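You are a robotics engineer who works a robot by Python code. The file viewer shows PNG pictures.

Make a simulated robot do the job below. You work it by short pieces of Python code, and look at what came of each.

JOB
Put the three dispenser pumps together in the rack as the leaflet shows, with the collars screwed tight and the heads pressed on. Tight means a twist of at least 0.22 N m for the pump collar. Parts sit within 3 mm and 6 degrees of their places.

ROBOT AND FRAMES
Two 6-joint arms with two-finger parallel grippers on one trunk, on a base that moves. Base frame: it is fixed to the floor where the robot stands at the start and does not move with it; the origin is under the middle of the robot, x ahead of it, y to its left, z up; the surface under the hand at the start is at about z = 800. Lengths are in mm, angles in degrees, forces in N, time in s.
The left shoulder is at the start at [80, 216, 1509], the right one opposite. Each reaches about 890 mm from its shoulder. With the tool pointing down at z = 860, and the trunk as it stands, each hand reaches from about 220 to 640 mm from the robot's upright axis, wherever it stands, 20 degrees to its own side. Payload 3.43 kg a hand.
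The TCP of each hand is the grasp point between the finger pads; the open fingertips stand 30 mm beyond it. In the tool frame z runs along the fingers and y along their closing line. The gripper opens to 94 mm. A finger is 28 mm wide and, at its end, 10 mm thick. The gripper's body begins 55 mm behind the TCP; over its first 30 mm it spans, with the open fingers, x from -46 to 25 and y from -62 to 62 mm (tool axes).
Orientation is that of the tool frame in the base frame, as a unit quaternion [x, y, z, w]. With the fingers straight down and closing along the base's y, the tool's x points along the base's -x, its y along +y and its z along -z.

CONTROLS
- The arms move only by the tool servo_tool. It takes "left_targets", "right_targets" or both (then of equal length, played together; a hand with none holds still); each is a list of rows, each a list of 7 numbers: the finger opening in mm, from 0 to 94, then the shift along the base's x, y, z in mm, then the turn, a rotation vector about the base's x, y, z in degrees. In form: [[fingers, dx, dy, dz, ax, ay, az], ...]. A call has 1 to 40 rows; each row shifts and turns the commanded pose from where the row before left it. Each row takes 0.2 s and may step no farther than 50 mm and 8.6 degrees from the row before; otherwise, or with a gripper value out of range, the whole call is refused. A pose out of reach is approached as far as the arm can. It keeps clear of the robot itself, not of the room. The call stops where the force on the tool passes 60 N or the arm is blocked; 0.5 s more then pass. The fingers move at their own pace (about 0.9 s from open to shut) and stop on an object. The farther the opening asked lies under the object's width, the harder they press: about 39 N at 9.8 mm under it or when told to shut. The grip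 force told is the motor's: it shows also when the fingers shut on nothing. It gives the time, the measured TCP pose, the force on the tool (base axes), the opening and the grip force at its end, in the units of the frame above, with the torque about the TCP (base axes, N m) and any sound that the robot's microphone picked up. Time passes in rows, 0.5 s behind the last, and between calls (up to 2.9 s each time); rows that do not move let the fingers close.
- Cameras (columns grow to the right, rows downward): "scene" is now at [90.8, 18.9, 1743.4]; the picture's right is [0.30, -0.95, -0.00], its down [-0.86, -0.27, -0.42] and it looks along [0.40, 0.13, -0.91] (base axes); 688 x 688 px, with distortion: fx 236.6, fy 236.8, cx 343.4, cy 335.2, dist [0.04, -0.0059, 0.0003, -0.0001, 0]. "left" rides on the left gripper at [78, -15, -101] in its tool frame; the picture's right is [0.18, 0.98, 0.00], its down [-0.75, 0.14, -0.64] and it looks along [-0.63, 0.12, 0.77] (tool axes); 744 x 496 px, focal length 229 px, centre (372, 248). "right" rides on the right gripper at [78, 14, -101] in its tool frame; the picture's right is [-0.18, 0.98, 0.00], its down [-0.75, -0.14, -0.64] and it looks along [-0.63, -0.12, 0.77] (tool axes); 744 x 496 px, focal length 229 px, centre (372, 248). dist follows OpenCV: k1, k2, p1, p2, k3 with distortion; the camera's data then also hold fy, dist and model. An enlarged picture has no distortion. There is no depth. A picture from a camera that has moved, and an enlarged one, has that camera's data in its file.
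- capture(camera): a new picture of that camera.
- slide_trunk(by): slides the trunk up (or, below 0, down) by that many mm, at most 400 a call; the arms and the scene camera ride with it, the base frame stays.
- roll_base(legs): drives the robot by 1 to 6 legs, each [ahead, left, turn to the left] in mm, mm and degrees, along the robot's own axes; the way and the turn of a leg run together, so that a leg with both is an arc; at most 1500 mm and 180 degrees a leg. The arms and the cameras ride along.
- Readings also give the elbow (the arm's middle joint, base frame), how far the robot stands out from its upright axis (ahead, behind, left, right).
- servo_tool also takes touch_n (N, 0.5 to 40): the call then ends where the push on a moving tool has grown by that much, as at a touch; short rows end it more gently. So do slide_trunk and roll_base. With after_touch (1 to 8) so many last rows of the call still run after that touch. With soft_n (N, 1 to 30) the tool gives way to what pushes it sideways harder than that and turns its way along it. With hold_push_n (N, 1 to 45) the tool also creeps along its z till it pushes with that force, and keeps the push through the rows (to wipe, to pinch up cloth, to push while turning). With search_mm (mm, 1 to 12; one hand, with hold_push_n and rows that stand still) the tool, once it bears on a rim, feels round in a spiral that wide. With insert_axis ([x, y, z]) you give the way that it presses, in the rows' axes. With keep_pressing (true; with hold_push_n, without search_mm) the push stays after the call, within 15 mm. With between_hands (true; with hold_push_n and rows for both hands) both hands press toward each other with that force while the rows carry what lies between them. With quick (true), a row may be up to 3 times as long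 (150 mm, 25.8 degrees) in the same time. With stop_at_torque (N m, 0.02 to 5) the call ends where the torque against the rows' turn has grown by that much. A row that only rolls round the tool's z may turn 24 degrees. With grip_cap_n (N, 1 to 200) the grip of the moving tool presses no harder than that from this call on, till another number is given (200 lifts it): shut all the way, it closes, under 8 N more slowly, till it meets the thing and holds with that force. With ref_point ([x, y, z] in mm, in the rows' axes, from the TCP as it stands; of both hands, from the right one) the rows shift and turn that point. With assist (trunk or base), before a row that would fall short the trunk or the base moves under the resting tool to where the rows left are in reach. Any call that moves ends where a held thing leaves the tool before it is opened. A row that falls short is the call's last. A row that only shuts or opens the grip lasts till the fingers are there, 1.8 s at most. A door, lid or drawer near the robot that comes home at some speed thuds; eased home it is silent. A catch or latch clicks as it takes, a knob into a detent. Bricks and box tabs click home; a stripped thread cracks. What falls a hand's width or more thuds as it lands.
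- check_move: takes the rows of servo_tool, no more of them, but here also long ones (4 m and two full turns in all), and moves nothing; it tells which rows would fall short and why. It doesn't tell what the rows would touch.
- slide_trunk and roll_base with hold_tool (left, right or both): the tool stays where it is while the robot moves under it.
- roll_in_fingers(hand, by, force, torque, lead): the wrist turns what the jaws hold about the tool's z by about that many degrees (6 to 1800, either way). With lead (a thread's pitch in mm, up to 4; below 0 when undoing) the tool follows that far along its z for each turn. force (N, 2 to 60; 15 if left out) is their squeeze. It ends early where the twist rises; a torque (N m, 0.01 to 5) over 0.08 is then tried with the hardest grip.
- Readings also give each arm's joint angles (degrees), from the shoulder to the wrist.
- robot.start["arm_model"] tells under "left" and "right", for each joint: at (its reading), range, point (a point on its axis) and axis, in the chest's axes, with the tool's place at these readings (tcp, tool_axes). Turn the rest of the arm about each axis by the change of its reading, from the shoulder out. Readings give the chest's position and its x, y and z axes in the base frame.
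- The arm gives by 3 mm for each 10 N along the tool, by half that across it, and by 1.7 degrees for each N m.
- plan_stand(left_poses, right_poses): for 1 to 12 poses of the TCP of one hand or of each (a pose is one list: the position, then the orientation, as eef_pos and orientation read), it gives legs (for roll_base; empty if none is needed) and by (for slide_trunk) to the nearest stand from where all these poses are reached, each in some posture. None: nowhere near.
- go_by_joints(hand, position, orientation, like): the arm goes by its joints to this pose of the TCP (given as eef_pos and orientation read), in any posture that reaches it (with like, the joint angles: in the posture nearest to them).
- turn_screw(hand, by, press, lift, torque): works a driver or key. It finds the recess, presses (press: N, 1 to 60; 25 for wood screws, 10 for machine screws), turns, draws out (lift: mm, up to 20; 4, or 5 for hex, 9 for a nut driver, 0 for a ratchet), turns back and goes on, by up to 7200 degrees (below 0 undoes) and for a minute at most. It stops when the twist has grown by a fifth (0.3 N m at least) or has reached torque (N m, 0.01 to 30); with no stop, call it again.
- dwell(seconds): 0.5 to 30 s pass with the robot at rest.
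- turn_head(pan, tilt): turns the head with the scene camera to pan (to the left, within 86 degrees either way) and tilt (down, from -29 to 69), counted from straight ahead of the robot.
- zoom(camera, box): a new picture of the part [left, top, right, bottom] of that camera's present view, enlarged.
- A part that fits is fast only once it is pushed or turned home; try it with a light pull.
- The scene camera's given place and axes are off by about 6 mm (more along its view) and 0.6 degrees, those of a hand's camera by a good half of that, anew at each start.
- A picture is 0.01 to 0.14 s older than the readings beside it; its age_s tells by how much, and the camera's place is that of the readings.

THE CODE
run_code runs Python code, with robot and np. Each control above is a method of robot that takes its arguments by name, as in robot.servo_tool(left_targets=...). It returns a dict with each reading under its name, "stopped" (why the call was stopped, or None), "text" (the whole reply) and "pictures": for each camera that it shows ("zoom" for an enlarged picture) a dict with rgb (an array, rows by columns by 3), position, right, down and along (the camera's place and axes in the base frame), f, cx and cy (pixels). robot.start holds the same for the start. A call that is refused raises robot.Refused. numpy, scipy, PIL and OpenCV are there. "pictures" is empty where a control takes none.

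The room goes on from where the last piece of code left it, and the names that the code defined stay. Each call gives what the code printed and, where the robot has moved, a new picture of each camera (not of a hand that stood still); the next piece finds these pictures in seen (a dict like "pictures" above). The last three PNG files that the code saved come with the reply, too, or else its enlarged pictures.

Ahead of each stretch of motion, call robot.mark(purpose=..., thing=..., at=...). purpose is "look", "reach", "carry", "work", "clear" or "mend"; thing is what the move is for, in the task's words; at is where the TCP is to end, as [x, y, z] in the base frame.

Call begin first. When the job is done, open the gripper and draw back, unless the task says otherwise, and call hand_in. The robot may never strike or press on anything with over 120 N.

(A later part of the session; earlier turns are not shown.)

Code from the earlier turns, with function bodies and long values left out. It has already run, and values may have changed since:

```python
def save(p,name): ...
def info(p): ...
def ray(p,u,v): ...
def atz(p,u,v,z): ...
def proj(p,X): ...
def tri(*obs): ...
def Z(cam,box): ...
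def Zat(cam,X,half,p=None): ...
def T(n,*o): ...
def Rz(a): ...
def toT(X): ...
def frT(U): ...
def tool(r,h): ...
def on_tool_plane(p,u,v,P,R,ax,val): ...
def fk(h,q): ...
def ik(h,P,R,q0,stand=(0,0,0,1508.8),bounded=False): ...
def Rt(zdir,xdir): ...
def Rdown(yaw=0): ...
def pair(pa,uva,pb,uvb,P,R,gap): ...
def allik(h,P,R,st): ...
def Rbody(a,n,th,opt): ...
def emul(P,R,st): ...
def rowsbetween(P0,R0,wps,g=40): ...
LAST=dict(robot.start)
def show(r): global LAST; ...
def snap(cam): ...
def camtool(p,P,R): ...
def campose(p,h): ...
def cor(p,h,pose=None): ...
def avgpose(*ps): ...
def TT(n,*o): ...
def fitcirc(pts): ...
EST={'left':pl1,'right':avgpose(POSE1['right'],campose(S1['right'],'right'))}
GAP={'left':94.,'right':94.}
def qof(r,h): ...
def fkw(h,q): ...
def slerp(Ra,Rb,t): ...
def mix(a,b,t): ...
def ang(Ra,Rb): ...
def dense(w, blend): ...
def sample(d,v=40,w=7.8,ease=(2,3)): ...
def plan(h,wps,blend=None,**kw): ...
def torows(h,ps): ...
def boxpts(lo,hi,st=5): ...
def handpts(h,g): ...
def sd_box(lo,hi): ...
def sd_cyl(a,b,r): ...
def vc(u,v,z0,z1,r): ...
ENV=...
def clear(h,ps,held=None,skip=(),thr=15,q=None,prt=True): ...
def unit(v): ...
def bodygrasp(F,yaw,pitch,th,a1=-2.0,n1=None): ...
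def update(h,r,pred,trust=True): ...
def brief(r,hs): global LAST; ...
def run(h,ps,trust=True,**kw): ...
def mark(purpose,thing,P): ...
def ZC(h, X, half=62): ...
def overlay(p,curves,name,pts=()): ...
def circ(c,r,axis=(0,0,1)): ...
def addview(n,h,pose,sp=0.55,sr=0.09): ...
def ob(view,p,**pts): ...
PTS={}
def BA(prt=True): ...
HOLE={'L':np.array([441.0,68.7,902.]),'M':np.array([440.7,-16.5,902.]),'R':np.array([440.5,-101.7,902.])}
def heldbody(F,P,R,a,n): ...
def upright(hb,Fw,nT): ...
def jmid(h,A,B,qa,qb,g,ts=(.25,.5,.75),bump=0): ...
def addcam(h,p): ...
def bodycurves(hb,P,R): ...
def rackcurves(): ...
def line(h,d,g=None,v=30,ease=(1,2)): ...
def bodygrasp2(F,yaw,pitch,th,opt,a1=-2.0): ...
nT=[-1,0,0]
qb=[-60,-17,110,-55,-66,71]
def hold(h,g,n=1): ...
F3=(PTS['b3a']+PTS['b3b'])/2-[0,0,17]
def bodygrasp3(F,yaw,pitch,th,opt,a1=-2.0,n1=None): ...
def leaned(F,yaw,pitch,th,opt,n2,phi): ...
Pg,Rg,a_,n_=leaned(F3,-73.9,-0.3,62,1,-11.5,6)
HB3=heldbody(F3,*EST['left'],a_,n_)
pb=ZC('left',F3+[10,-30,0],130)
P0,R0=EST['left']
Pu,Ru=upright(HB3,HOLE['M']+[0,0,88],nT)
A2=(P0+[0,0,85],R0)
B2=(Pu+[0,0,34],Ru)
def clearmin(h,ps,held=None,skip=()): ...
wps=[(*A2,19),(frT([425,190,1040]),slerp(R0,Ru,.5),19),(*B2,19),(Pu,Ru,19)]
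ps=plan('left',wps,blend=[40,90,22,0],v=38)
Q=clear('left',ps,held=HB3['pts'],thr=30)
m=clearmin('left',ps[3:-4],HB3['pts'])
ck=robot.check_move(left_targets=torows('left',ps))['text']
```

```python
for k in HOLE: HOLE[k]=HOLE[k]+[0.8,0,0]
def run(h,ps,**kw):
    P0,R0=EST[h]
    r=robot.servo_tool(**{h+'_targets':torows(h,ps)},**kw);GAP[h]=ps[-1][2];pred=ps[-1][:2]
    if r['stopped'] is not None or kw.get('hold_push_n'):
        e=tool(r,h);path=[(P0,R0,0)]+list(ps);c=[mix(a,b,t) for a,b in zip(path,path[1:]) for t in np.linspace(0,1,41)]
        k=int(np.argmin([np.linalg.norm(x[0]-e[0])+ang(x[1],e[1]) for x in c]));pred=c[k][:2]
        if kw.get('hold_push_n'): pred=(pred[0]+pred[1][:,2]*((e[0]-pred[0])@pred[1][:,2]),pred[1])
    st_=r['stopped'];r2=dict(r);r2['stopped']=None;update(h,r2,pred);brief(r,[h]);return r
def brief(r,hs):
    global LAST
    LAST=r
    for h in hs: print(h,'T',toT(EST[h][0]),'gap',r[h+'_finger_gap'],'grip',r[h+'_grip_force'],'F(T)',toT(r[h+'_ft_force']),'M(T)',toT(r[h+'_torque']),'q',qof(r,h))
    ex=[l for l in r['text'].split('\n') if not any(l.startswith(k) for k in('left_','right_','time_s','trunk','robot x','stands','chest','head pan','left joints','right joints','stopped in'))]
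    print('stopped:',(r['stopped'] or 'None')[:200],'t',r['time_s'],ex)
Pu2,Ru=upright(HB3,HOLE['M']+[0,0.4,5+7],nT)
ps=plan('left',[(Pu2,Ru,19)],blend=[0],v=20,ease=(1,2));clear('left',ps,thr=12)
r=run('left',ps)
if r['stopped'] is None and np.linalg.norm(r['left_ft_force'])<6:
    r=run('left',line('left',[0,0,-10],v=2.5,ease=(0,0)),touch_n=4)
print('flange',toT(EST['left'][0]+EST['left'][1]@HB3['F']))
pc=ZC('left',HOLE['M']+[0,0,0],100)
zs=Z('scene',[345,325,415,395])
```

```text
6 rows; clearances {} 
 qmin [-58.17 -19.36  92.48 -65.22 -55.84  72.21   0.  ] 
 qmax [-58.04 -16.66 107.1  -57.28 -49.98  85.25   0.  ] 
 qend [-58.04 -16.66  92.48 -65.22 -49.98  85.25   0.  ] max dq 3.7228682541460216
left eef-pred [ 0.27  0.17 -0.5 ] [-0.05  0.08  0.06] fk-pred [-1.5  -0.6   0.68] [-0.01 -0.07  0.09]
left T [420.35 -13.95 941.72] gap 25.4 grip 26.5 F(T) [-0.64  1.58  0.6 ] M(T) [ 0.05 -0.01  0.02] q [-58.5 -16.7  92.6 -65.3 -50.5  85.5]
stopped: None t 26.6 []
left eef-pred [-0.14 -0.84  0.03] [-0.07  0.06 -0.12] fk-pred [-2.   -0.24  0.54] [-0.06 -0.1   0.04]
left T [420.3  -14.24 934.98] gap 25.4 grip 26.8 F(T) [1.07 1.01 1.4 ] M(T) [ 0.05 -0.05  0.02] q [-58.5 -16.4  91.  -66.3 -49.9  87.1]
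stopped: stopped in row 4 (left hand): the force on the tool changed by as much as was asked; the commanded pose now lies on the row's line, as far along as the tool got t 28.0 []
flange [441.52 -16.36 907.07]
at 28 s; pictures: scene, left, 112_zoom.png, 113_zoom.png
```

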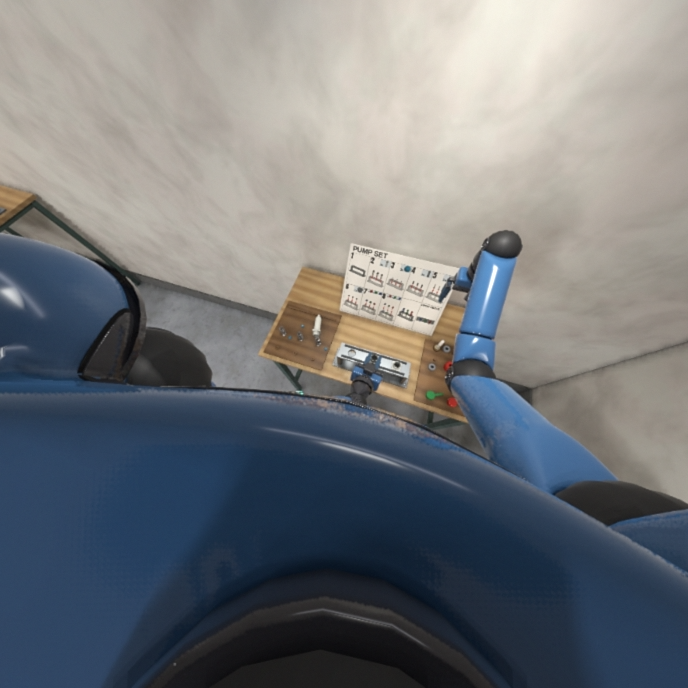

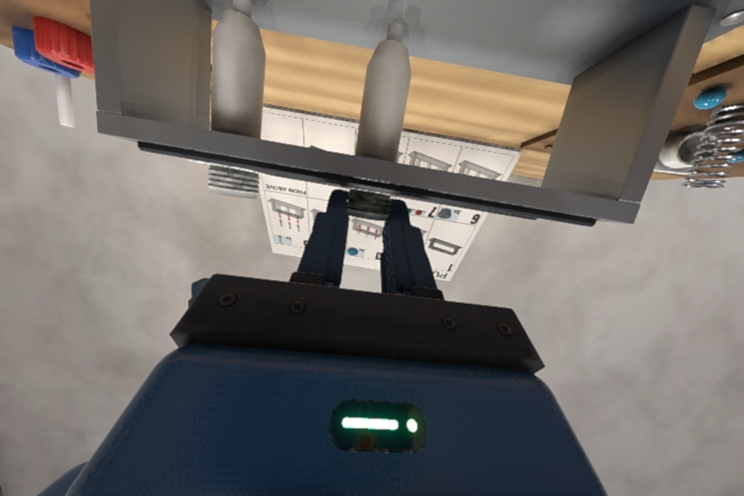

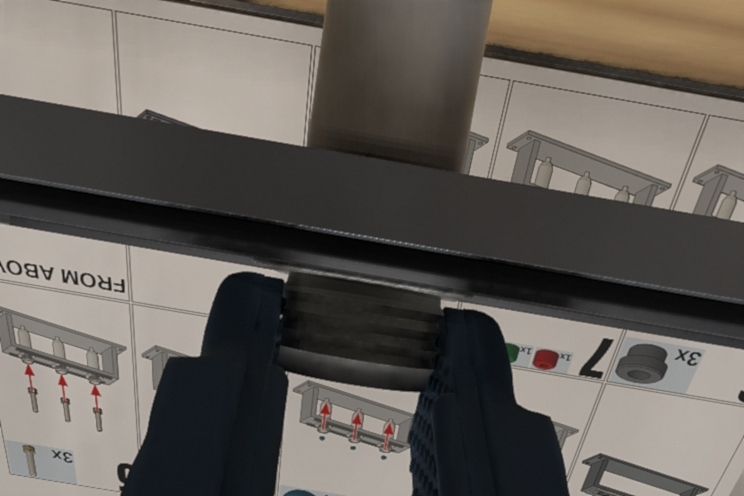

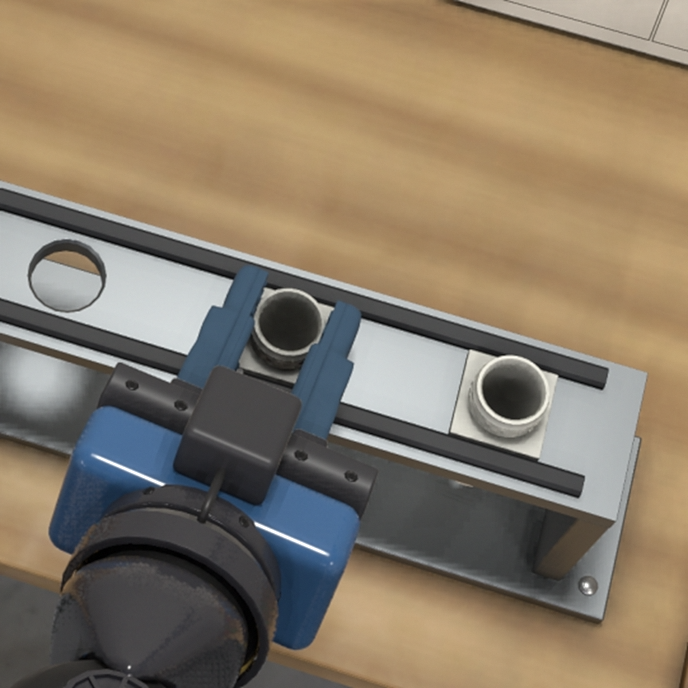

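```python
addcam('left',seen['left']);pl6=EST['left'];V6={'full':seen['left']}
ENV['bodyM']=vc(*HOLE['M'][:2],815,923,14)
print([PTS[k] for k in('b2a','b2b','b2c','b2m','b2t')])
d=PTS['b2t']-PTS['b2m'];yaw2=np.degrees(np.arctan2(d[1],d[0]));F2=(PTS['b2a']+PTS['b2b'])/2-[0,0,16.9]-1.15*unit(d*[1,1,0]);print(F2,yaw2)
Pg,Rg,a_,n_=bodygrasp3(F2,yaw2,-3.9,83,-1,n1=-13+28*np.cos(np.radians(83)))
HB2=heldbody(F2,Pg,Rg,a_,n_)
P0,R0=EST['left']
A=(P0+frT([0,0,50]),R0);pre=Pg+frT([0,0,62]);B=(pre+frT([-10,-15,60]),Rg)
wps=[(*A,42),(frT([440,110,1020]),slerp(R0,Rg,.6),42),(*B,42),(pre,Rg,42)]
GAP['left']=42.
ps=plan('left',wps,blend=[30,80,35,0],v=40,w=8.)
Q=clear('left',ps,thr=25);m=clearmin('left',ps[3:-2]);print(m)
ck=robot.check_move(left_targets=torows('left',ps))['text'];print(ck)
clear('left',[(Pg,Rg,40),(Pg,Rg,26)],skip=('B2',),thr=8) if False else print(clearmin('left',[(pre,Rg,40),(Pg,Rg,40),(Pg,Rg,26)],skip=('B2','trayL','table')))
if 'every row' in ck and m>15 and Q[:,4].min()>-111:
    mark('clear','pump body',A[0]);r=run('left',hold('left',42))
    ps=plan('left',wps,blend=[30,80,35,0],v=40,w=8.)
    mark('reach','pump body',Pg);r=run('left',ps)
    addcam('left',Z('left',[0,0,744,496]))
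    pa=ZC('left',F2+[0,0,0],110);overlay(pa,bodycurves(HB2,Pg,Rg)+[circ(PTS['spr1'],9.5)],'ov.png',[PTS['ball1']])
```

```text
[array([519.86, 231.87, 841.03]), array([511.38, 264.87, 840.93]), array([517.06, 230.94, 808.63]), array([498.15, 243.72, 826.7 ]), array([601.12, 270.68, 818.42])]
[514.51 248.08 824.08] 14.675145180761188
13 rows; clearances {('finger', 'rack'): (13.1, 0), ('finger', 'railF'): (17.6, 0), ('finger', 'railN'): (14.7, 0), ('finger', 'bodyM'): (6.9, 0), ('finger', 'spr1'): (16.9, 12)} 
 qmin [-57.98 -21.15  87.14 -64.31 -95.38   8.38   0.  ] 
 qmax [  6.16   2.59 120.45  -0.45 -50.42  83.88   0.  ] 
 qend [  6.16   2.59  87.14  -0.45 -86.67   8.38   0.  ] max dq 13.958408457265413
43.12528743497792
every row is in reach
4.363135899042764
left eef-pred [-0.25 -0.52 -0.45] [-0.02  0.04  0.04] fk-pred [-1.43 -0.35  0.6 ] [-0.04 -0.19  0.03]
left T [420.5  -14.39 934.89] gap 41.8 grip 0.0 F(T) [-0.19  0.06  0.  ] M(T) [-0.02 -0.03  0.01] q [-58.4 -16.3  90.9 -66.4 -49.8  87.1]
stopped: None t 28.8 []
left eef-pred [ 0.   -0.05  0.95] [-0.08 -0.12 -0.21] fk-pred [-1.92 -0.48  1.66] [-0.1  -0.26 -0.24]
left T [496.85 243.44 906.18] gap 41.8 grip 0.1 F(T) [-0.03 -0.41 -0.5 ] M(T) [ 0.02  0.02 -0.01] q [  6.2   2.1  88.   -0.3 -86.8   8.1]
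stopped: None t 31.9 []
at 32 s; pictures: scene, left, ov.png
```

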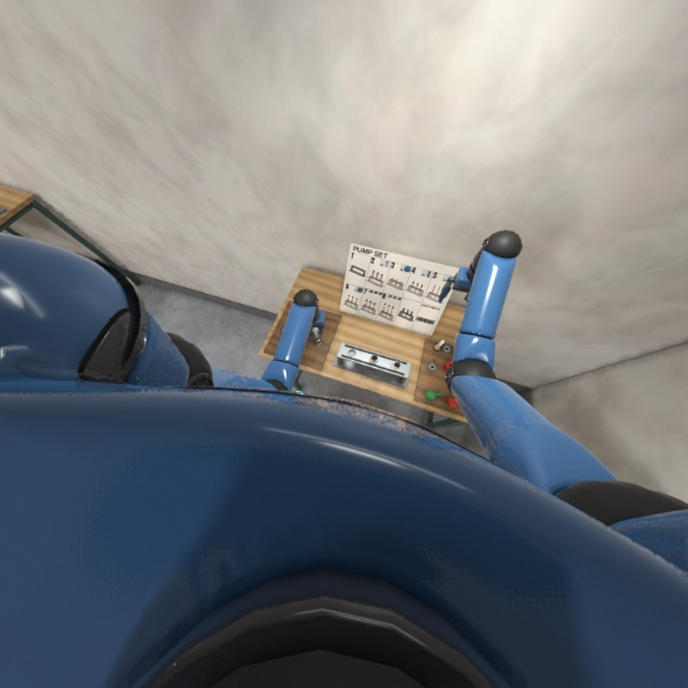

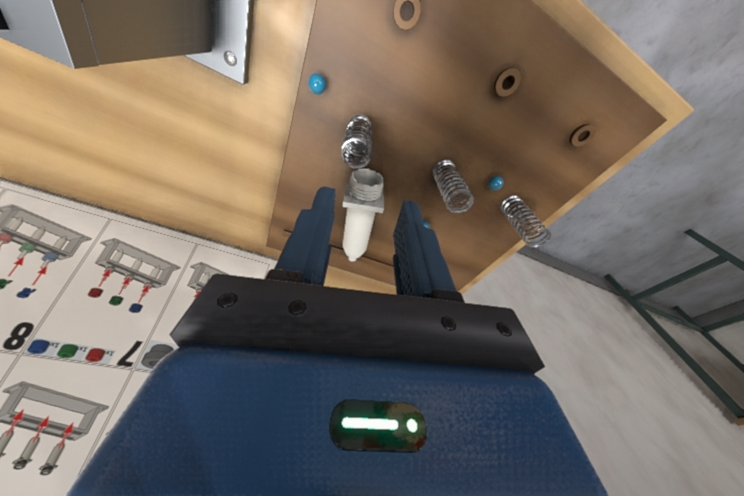

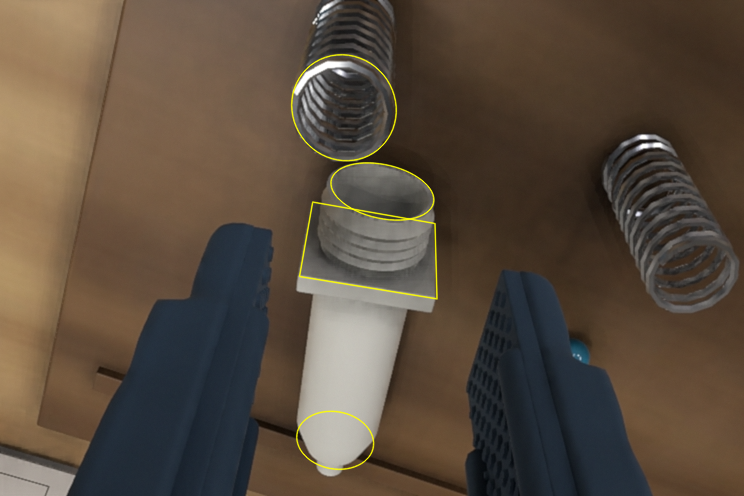

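```python
addview('l7','left',EST['left'])
W7={'a':Z('left',[285,55,435,180]),'b':Z('left',[420,140,570,255])}
for k in W7: save(W7[k],f'w7{k}.png')
Pg,Rg,a_,n_=bodygrasp3(F2+[0,-0.4,0],yaw2,-3.9,83,-1,n1=-13+28*np.cos(np.radians(83)))
ps=plan('left',[(Pg,Rg,40)],blend=[0],v=18,ease=(1,2))
r=run('left',ps+[(Pg,Rg,40),(Pg,Rg,19)])
addcam('left',Z('left',[0,0,744,496]))
HB2=heldbody(F2+[0,-0.4,0],*EST['left'],a_,n_)
pb=ZC('left',F2,90);overlay(pb,bodycurves(HB2,*EST['left']),'ov.png')
```

```text
left eef-pred [ 0.13 -0.22 -0.05] [-0.07  0.11  0.02] fk-pred [-1.22  0.31  1.03] [-0.05  0.05 -0.22]
left T [496.9  242.98 843.83] gap 25.6 grip 27.6 F(T) [-0.32  0.63  0.4 ] M(T) [-0.06 -0.02  0.02] q [  6.2   4.7  73.4  -0.4 -75.1   8.2]
stopped: None t 33.9 []
at 34 s; pictures: scene, left, w7a.png, w7b.png, ov.png
```

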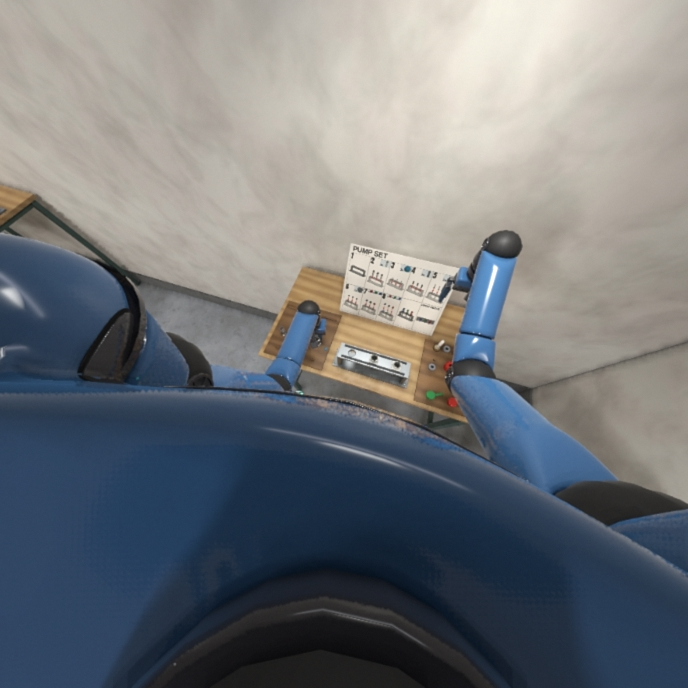

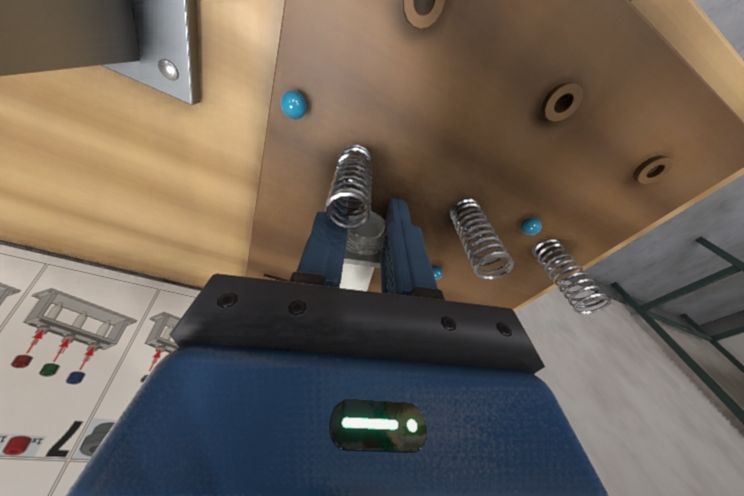

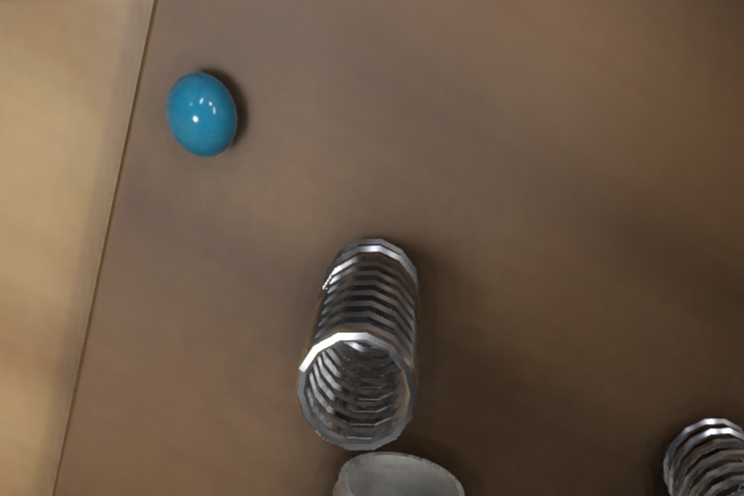

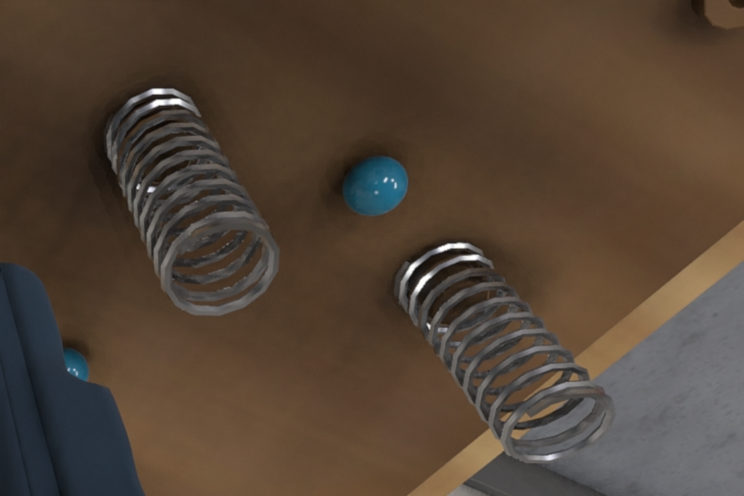

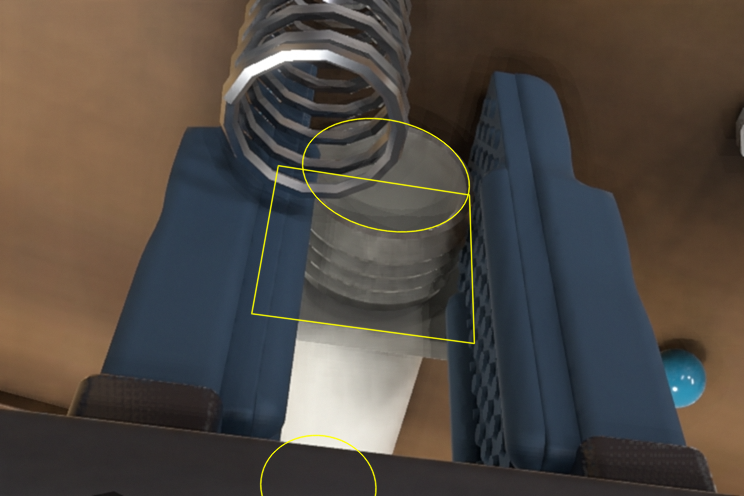

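```python
W8={'a':Z('left',[260,70,410,240]),'b':Z('left',[420,180,630,320])};addview('l8','left',EST['left'])
P0,R0=EST['left'];del ENV['B2']
Pu,Ru=upright(HB2,HOLE['L']+[0,0,92],[0,1,0])
A2=(P0+frT([6,2,80]),R0);B2=(Pu+[0,0,28],Ru)
wps=[(*A2,19)]+jmid('left',A2,B2,qof(LAST,'left'),[14,0,80,80,-100,85],19,bump=25)+[(*B2,19),(Pu,Ru,19)]
ps=plan('left',wps,blend=[40,80,80,80,18,0],v=38)
Q=clear('left',ps,held=HB2['pts'],thr=25)
m=clearmin('left',ps[4:-4],HB2['pts']);print(m)
Pe,_=upright(HB2,HOLE['L']+[0,0,4],[0,1,0])
print('seat clearance',clearmin('left',[(Pu,Ru,26),(Pe,Ru,26),(Pe,Ru,40)]))
ck=robot.check_move(left_targets=torows('left',ps+[(Pe,Ru,19)]))['text'];print(ck)
if 'every row' in ck and m>15 and Q[:,4].min()>-111:
    mark('carry','pump body',Pe)
    r=run('left',ps)
    addcam('left',Z('left',[0,0,744,496]))
    pc=ZC('left',HOLE['L']+[0,0,70],100);overlay(pc,bodycurves(HB2,*EST['left'])+rackcurves(),'ov.png')
    save(Z('scene',[320,315,390,385]),'zs.png')
```

```text
19 rows; clearances {('finger', 'table'): (17.0, 0), ('finger', 'trayL'): (11.3, 0), ('finger', 'spr1'): (5.3, 0), ('held', 'table'): (10.5, 0), ('held', 'trayL'): (4.8, 0), ('held', 'spr1'): (21.4, 0), ('held', 'rack'): (1.0, 18), ('held', 'railF'): (1.5, 14), ('held', 'railN'): (11.4, 18)} 
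 qmin [   6.2    -1.18   75.71   -0.42 -104.39    8.27    0.  ] 
 qmax [ 15.46   4.51  91.62  79.85 -77.22  77.44   0.  ] 
 qend [  15.46   -0.22   76.98   79.42 -103.4    74.53    0.  ] max dq 7.572175641566133
1.2251669575373398
seat clearance 1.7124034972540585
every row is in reach
at 34 s; pictures: scene, 127_zoom.png, 128_zoom.png
```

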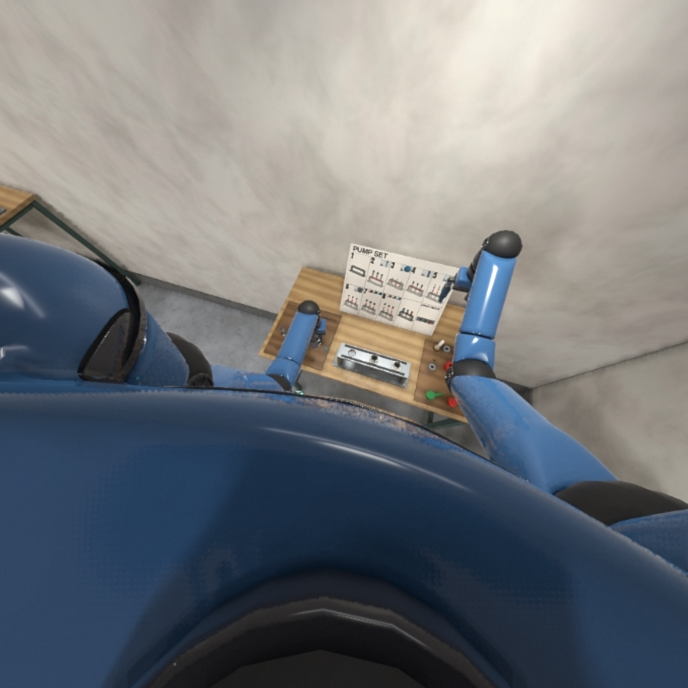

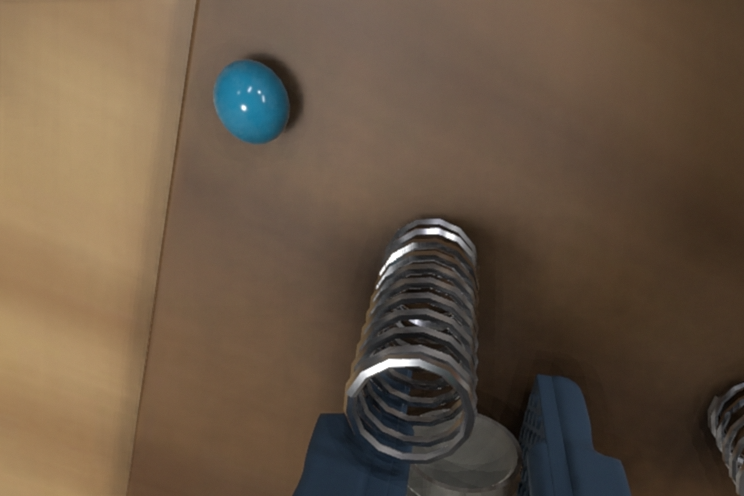

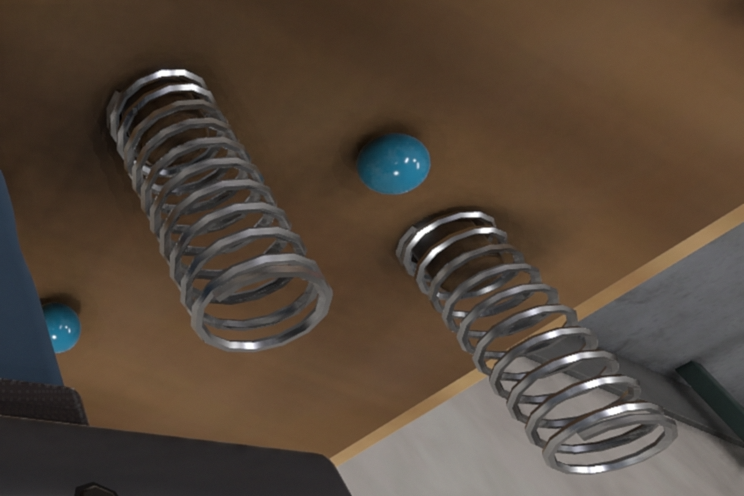

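```python
for bump in (45,55,65):
    B2=(Pu+[0,0,32],Ru)
    wps=[(*A2,19)]+jmid('left',A2,B2,qof(LAST,'left'),[14,0,80,80,-100,85],19,bump=bump)+[(*B2,19),(Pu,Ru,19)]
    ps=plan('left',wps,blend=[40,80,80,80,18,0],v=38)
    m=clearmin('left',ps[4:-3],HB2['pts']);print(bump,m)
    if m>14: break
Q=clear('left',ps,held=HB2['pts'],thr=25)
ck=robot.check_move(left_targets=torows('left',ps+[(Pe,Ru,19)]))['text'];print(ck)
if 'every row' in ck and m>14 and Q[:,4].min()>-111:
    mark('carry','pump body',Pe)
    r=run('left',ps)
    addcam('left',Z('left',[0,0,744,496]))
    pc=ZC('left',HOLE['L']+[0,0,70],100);overlay(pc,bodycurves(HB2,*EST['left'])+rackcurves(),'ov.png')
    save(Z('scene',[320,315,390,385]),'zs.png')
```

```text
45 11.87362174802724
55 17.182504815173207
19 rows; clearances {('finger', 'table'): (17.1, 0), ('finger', 'trayL'): (11.4, 0), ('finger', 'spr1'): (5.3, 0), ('held', 'table'): (10.6, 0), ('held', 'trayL'): (4.9, 0), ('held', 'spr1'): (21.4, 0), ('held', 'rack'): (1.0, 18), ('held', 'railF'): (9.8, 18), ('held', 'railN'): (11.4, 18)} 
 qmin [   6.2    -1.41   75.74   -0.42 -105.56    8.27    0.  ] 
 qmax [ 15.46   4.51  96.92  79.86 -77.25  78.65   0.  ] 
 qend [  15.46   -0.22   76.98   79.42 -103.4    74.53    0.  ] max dq 7.751746680783555
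every row is in reach
left eef-pred [0.5  0.94 1.65] [ 0.31 -0.02 -0.05] fk-pred [-2.39  0.54  1.74] [ 0.25 -0.05 -0.25]
left T [ 441.71   87.24 1013.83] gap 25.5 grip 23.7 F(T) [0.44 0.06 0.6 ] M(T) [ 0.01 -0.    0.02] q [  15.6   -0.6   77.9   79.2 -103.8   74.9]
stopped: None t 38.2 []
at 38 s; pictures: scene, left, ov.png, zs.png
```

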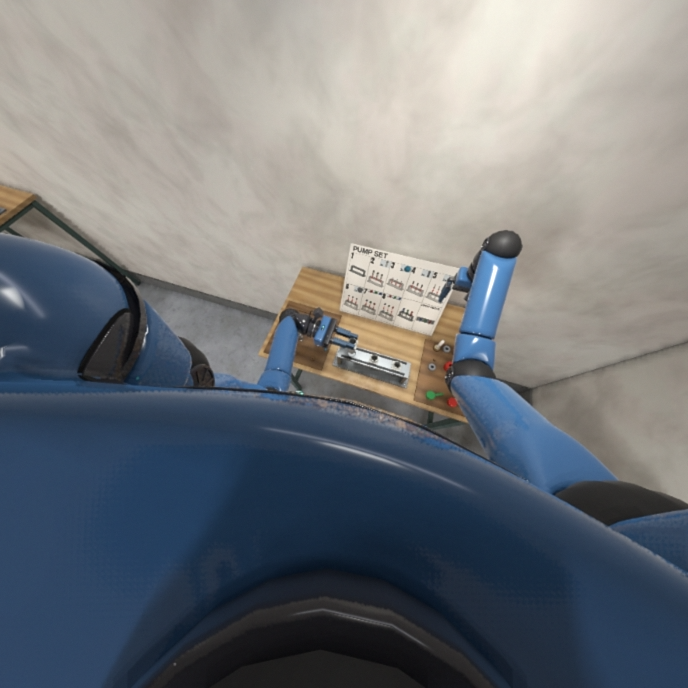

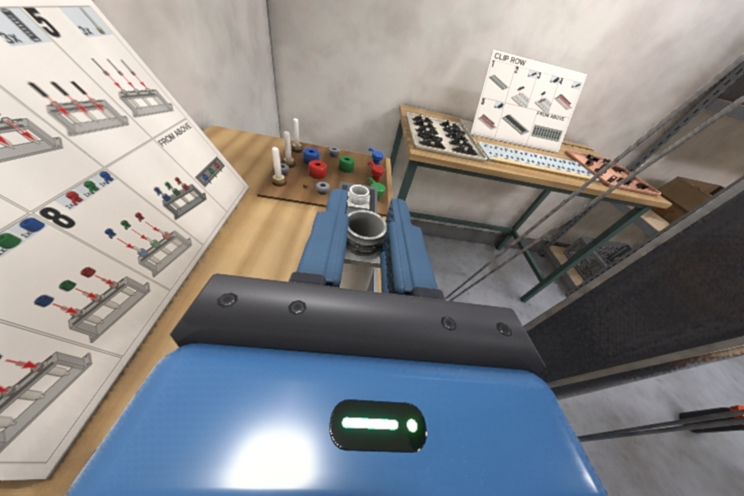

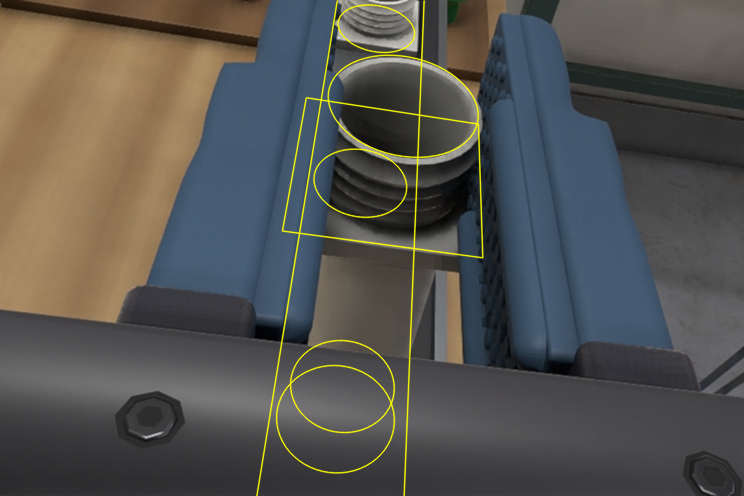

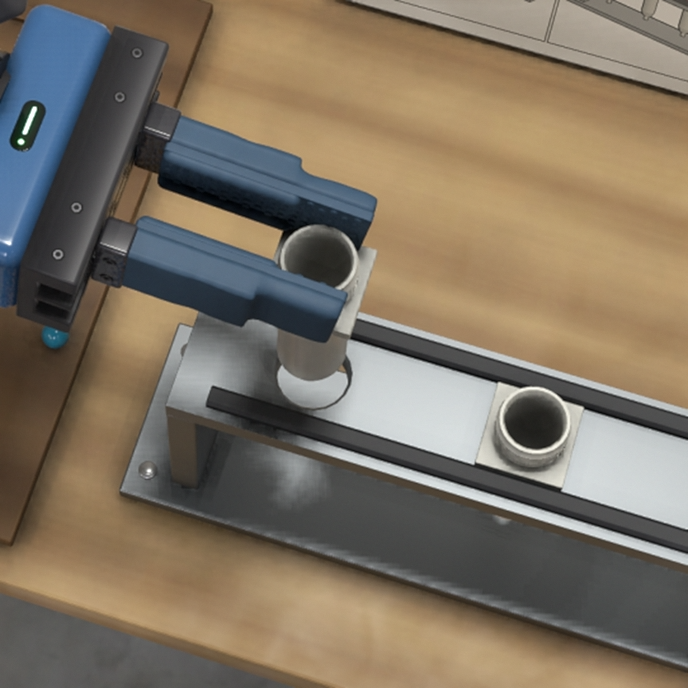

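```python
Pu2,Ru=upright(HB2,HOLE['L']+[0.3,-1.2,5+7],[0,1,0])
ps=plan('left',[(Pu2+[0,0,70],Ru,19),(Pu2,Ru,19)],blend=[5,0],v=20,ease=(1,2))
r=run('left',ps)
if r['stopped'] is None and np.linalg.norm(r['left_ft_force'])<6:
    r=run('left',line('left',[0,0,-10],v=2.5,ease=(0,0)),touch_n=4)
print('flange',toT(EST['left'][0]+EST['left'][1]@HB2['F']))
zs=Z('scene',[325,325,395,395])
pc=ZC('left',HOLE['M']+[0,0,10],70)
```

```text
left eef-pred [-0.2   0.59 -1.15] [ 0.06 -0.09 -0.17] fk-pred [-1.7   0.1  -0.74] [ 0.04 -0.11 -0.27]
left T [441.76  85.91 932.85] gap 25.5 grip 23.5 F(T) [-0.41  0.66  0.  ] M(T) [ 0.03 -0.01 -0.02] q [ 15.3   7.5  51.   75.7 -99.5  56.2]
stopped: None t 39.7 []
left eef-pred [-0.61 -0.09 -0.03] [-0.12  0.04 -0.28] fk-pred [-2.82  0.08  1.08] [-0.17  0.08 -0.17]
left T [441.55  85.88 925.22] gap 25.5 grip 23.4 F(T) [-0.63  0.63  1.  ] M(T) [-0.02 -0.   -0.05] q [ 15.4   8.4  48.2  75.5 -99.2  54.5]
stopped: stopped in row 4 (left hand): the force on the tool changed by as much as was asked; the commanded pose now lies on the row's line, as far along as the tool got t 41.0 []
flange [441.77  67.67 905.97]
at 41 s; pictures: scene, left, 139_zoom.png, 140_zoom.png
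```

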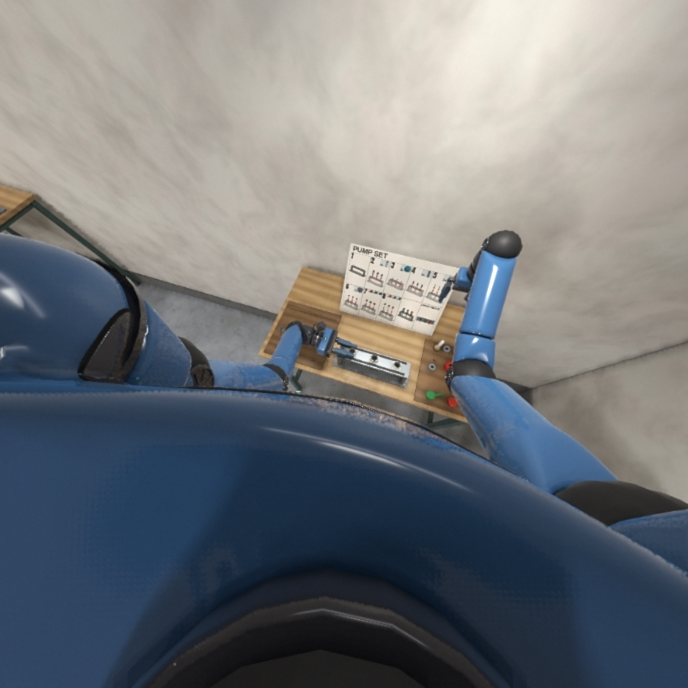

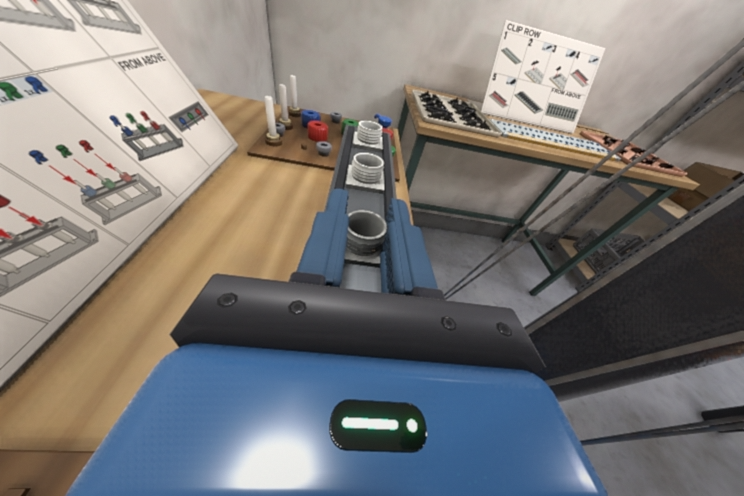

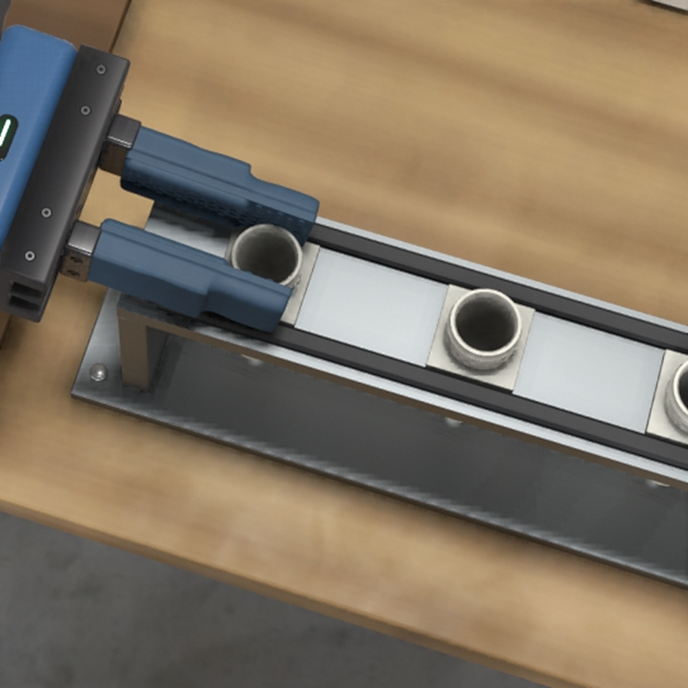

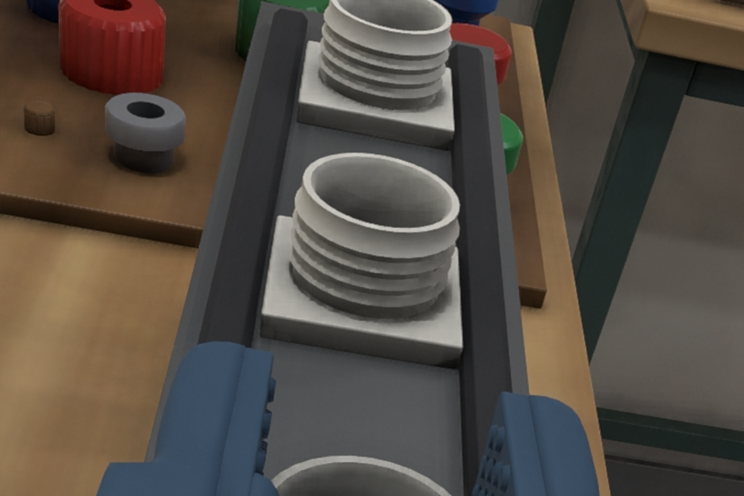

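```python
addcam('left',seen['left']);addview('l9','left',EST['left']);V9={'M':pc,'R':Z('left',[310,85,434,168]),'tray':Z('left',[240,65,410,178])}
ENV['bodyL']=vc(*HOLE['L'][:2],815,923,14)
ob('l7',W7['a'],ball1=(202,114),spr1=(356,391));ob('l7',W7['b'],ball3=(375,186),spr2=(219,265),spr3=(557,423))
ob('l8',W8['a'],ball1=(252,101),spr1=(410,411));ob('l8',W8['b'],ball3=(394,163),spr2=(261,303),spr3=(610,439))
PO=BA()
for n in PTS:
    if n[:2] in('ba','sp'): print(n,PTS[n])
p=cor(W8['b'],'left',PO['l8']);X=frT(PTS['ball3']);print('ball dia',61/p['f']*((X-p['position'])@p['along']))
p=cor(W8['a'],'left',PO['l8']);print('spring',fitcirc([toT(atz(p,u,v,PTS['spr1'][2])) for u,v in[(346,400),(360,372),(388,359),(424,359),(456,374),(475,403),(472,436),(450,456),(416,464),(380,455),(355,432)]]))
p=cor(V9['M'],'left',PO['l9']);print('mouth M outer',fitcirc([toT(atz(p,u,v,923)) for u,v in[(303,178),(320,160),(360,153),(410,163),(445,183),(459,205),(440,227),(400,233),(350,222),(315,200)]]),'inner',fitcirc([toT(atz(p,u,v,923)) for u,v in[(314,180),(330,164),(365,159),(410,168),(440,187),(448,205),(432,221),(398,225),(355,215),(323,197)]]))
for k in('spr1','spr2','spr3'): ENV[k]=vc(*PTS[k][:2],804,861.5,10)
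for b in('ball1','ball2','ball3'):
    P=frT([*PTS[b][:2],809.3+30])
    print(b,[(y,round(clearmin('left',[(P,Rdown(y),24),(P,Rdown(y),24)],skip=('trayL','table')),0)) for y in range(-105,106,15)])
print(toT(EST['left'][1][:,0]),toT(Rdown(60)[:,0]))
```

```text
OC {'left': array([  78.54,  -11.53, -101.36]), 'right': array([ 73.2,  14.9, -95.8])} DR {'left': array([-0.24,  0.01,  0.05]), 'right': array([-0., -0.,  0.])} d [-0.64 -0.05 -0.49] [-0.  0. -0.] rms 0.2895847508006423
l0 [ 0.04  0.07 -0.16] [-0.02 -0.01 -0.02]
l1 [ 0.03 -0.18 -0.1 ] [-0.01 -0.    0.08]
l2 [ 0.12 -0.05 -0.26] [0.01 0.01 0.01]
l5 [-0.26  0.26  0.09] [-0.   -0.01 -0.03]
l7 [-0.12  0.07  0.23] [ 0.01 -0.    0.02]
l8 [ 0.18 -0.17  0.2 ] [ 0.02  0.01 -0.06]
l9 [ 0. -0.  0.] [0. 0. 0.]
outliers []
ball1 [457.54 186.85 813.55]
ball2 [528.66 320.76 813.19]
ball3 [460.26 351.63 813.54]
spr1 [471.7  224.32 861.12]
spr2 [471.65 304.84 860.17]
spr3 [471.47 385.17 860.47]
ball dia 11.954154791681532
spring (array([472.1 , 224.71]), np.float64(9.172682166277694), np.float64(0.1270098499002622))
mouth M outer (array([441.86, -14.72]), np.float64(13.053115764312409), np.float64(0.12817172837140864)) inner (array([441.82, -14.98]), np.float64(11.055718941507418), np.float64(0.17008375977466259))
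ball1 [(-105, np.float64(16.0)), (-90, np.float64(13.0)), (-75, np.float64(8.0)), (-60, np.float64(-3.0)), (-45, np.float64(-8.0)), (-30, np.float64(-6.0)), (-15, np.float64(-0.0)), (0, np.float64(-3.0)), (15, np.float64(-0.0)), (30, np.float64(2.0)), (45, np.float64(13.0)), (60, np.float64(-4.0)), (75, np.float64(-4.0)), (90, np.float64(-4.0)), (105, np.float64(9.0))]
ball2 [(-105, np.float64(16.0)), (-90, np.float64(17.0)), (-75, np.float64(19.0)), (-60, np.float64(17.0)), (-45, np.float64(16.0)), (-30, np.float64(20.0)), (-15, np.float64(27.0)), (0, np.float64(33.0)), (15, np.float64(34.0)), (30, np.float64(33.0)), (45, np.float64(28.0)), (60, np.float64(21.0)), (75, np.float64(16.0)), (90, np.float64(17.0)), (105, np.float64(19.0))]
ball3 [(-105, np.float64(13.0)), (-90, np.float64(10.0)), (-75, np.float64(5.0)), (-60, np.float64(-1.0)), (-45, np.float64(-8.0)), (-30, np.float64(-5.0)), (-15, np.float64(-5.0)), (0, np.float64(-6.0)), (15, np.float64(-4.0)), (30, np.float64(2.0)), (45, np.float64(6.0)), (60, np.float64(11.0)), (75, np.float64(13.0)), (90, np.float64(10.0)), (105, np.float64(5.0))]
[-0.   -0.12  0.99] [-0.5  -0.87  0.  ]
at 41 s; pictures: 142_zoom.png, 143_zoom.png
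```

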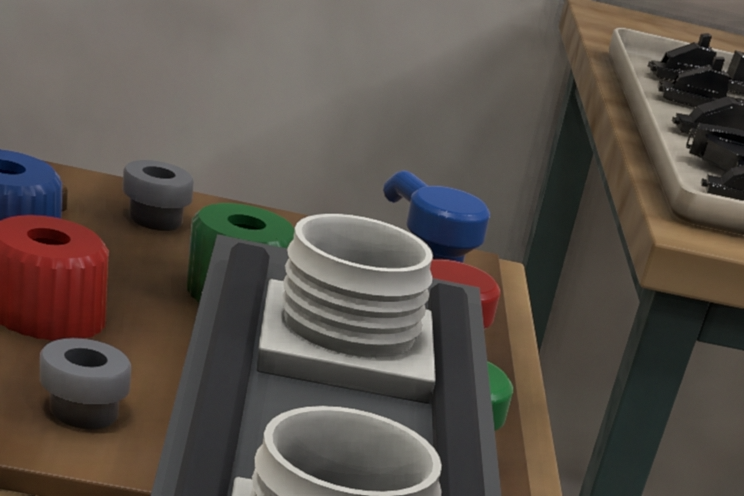

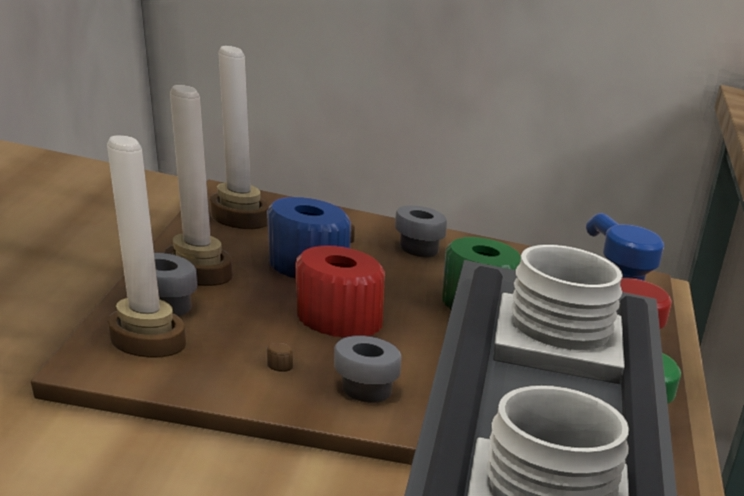

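```python
def ballpose(b,yaw): return frT([*PTS[b][:2],809.4+30]),Rdown(yaw)
Pg,Rg=ballpose('ball1',45);P0,R0=EST['left']
A=(P0+frT([0,14,48]),R0);B=(Pg+[0,0,110],Rg)
wps=[(*A,40)]+jmid('left',A,B,qof(LAST,'left'),[0,0,90,0,-90,45],(40,26),bump=25)+[(*B,26),(Pg+[0,0,20],Rg,26),(Pg,Rg,26)]
GAP['left']=40.
ps=plan('left',wps,blend=[30,80,80,80,40,5,0],v=36,w=8.,ease=(2,4))
Q=clear('left',ps,thr=20);m=clearmin('left',ps[3:],skip=('trayL','table'));print(m)
ck=robot.check_move(left_targets=torows('left',ps))['text'];print(ck)
if 'every row' in ck and m>10 and Q[:,4].min()>-111:
    mark('clear','pump body',A[0]);r=run('left',hold('left',40))
    ps=plan('left',wps,blend=[30,80,80,80,40,5,0],v=36,w=8.,ease=(2,4))
    mark('reach','ball',Pg);r=run('left',ps+[(Pg,Rg,26),(Pg,Rg,8)])
    addcam('left',Z('left',[0,0,744,496]))
    pa=ZC('left',PTS['ball1'],70)
    zs=Z('scene',[335,325,425,415])
```

```text
18 rows; clearances {('finger', 'rack'): (10.4, 7), ('finger', 'railF'): (7.7, 0), ('finger', 'railN'): (7.7, 0), ('finger', 'bodyL'): (4.3, 6), ('finger', 'spr1'): (12.5, 14), ('body', 'rack'): (13.5, 17), ('finger', 'trayL'): (1.7, 17), ('cam', 'bodyL'): (16.5, 17), ('finger', 'table'): (7.4, 17), ('cam', 'railN'): (13.4, 17), ('body', 'railF'): (19.8, 17), ('cam', 'rack'): (17.4, 17)} 
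 qmin [  -2.36   -2.39   52.1     0.01 -104.91   47.21    0.  ] 
 qmax [ 16.83   7.34  99.02  75.68 -77.93  64.95   0.  ] 
 qend [ -2.36   0.06  77.86   0.01 -77.93  47.21   0.  ] max dq 9.31105493939738
4.2831055040093435
every row is in reach
at 41 s; pictures: scene
```

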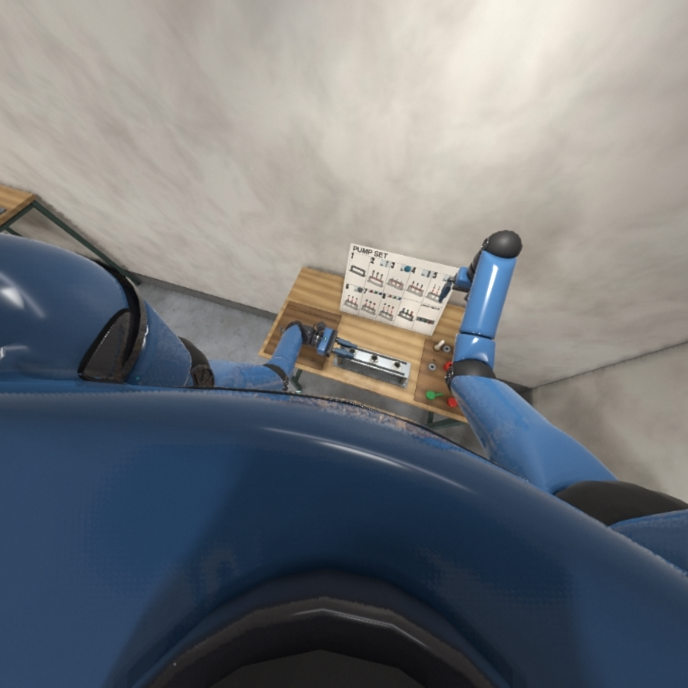

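```python
A=(P0+frT([0,22,42]),R0);B=(Pg+[0,0,100],Rg)
wps=[(*A,40),(frT([452,180,985]),slerp(R0,Rg,.62),30),(*B,26),(Pg+[0,0,20],Rg,26),(Pg,Rg,26)]
ps=plan('left',wps,blend=[25,50,30,5,0],v=36,w=8.,ease=(2,4))
Q=clear('left',ps,thr=20);m=clearmin('left',ps[3:],skip=('trayL','table'));print(m)
ck=robot.check_move(left_targets=torows('left',ps))['text'];print(ck)
if 'every row' in ck and m>10 and Q[:,4].min()>-112:
    mark('clear','pump body',A[0]);r=run('left',hold('left',40))
    ps=plan('left',wps,blend=[25,50,30,5,0],v=36,w=8.,ease=(2,4))
    mark('reach','ball',Pg);r=run('left',ps+[(Pg,Rg,26),(Pg,Rg,8)])
    addcam('left',Z('left',[0,0,744,496]))
    pa=ZC('left',PTS['ball1'],70)
    zs=Z('scene',[335,325,425,415])
```

```text
18 rows; clearances {('finger', 'rack'): (11.2, 0), ('finger', 'railF'): (7.2, 0), ('finger', 'railN'): (7.2, 0), ('finger', 'bodyL'): (5.8, 0), ('finger', 'spr1'): (12.5, 14), ('body', 'rack'): (13.5, 17), ('finger', 'trayL'): (1.7, 17), ('cam', 'bodyL'): (16.5, 17), ('finger', 'table'): (7.4, 17), ('cam', 'railN'): (13.4, 17), ('body', 'railF'): (19.8, 17), ('cam', 'rack'): (17.4, 17)} 
 qmin [  -2.36   -2.37   51.5     0.01 -110.97   47.21    0.  ] 
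 qmax [ 18.96   7.62  98.89  75.44 -77.93  63.48   0.  ] 
 qend [ -2.36   0.06  77.86   0.01 -77.93  47.21   0.  ] max dq 8.588036385010078
12.505860160242914
every row is in reach
left eef-pred [-0.37 -0.45 -0.5 ] [-0.08 -0.03  0.01] fk-pred [-2.03 -0.11  0.47] [ 0.08 -0.02 -0.04]
left T [441.52  86.18 925.32] gap 39.9 grip 0.1 F(T) [0.19 0.25 0.5 ] M(T) [0.   0.01 0.  ] q [ 15.4   8.5  48.1  75.4 -99.1  54.4]
stopped: None t 41.8 []
left eef-pred [-0.75 -0.24  0.8 ] [-0.03  0.11 -0.21] fk-pred [-1.84 -0.51  2.79] [-0.09 -0.01 -0.23]
left T [457.28 186.76 839.68] gap 10.9 grip 11.9 F(T) [ 0.09  0.28 -0.6 ] M(T) [-0.   -0.01 -0.02] q [ -2.4  -0.4  78.9   0.1 -78.5  47. ]
stopped: None t 46.3 []
at 46 s; pictures: scene, left, 149_zoom.png, 150_zoom.png, 151_zoom.png
```

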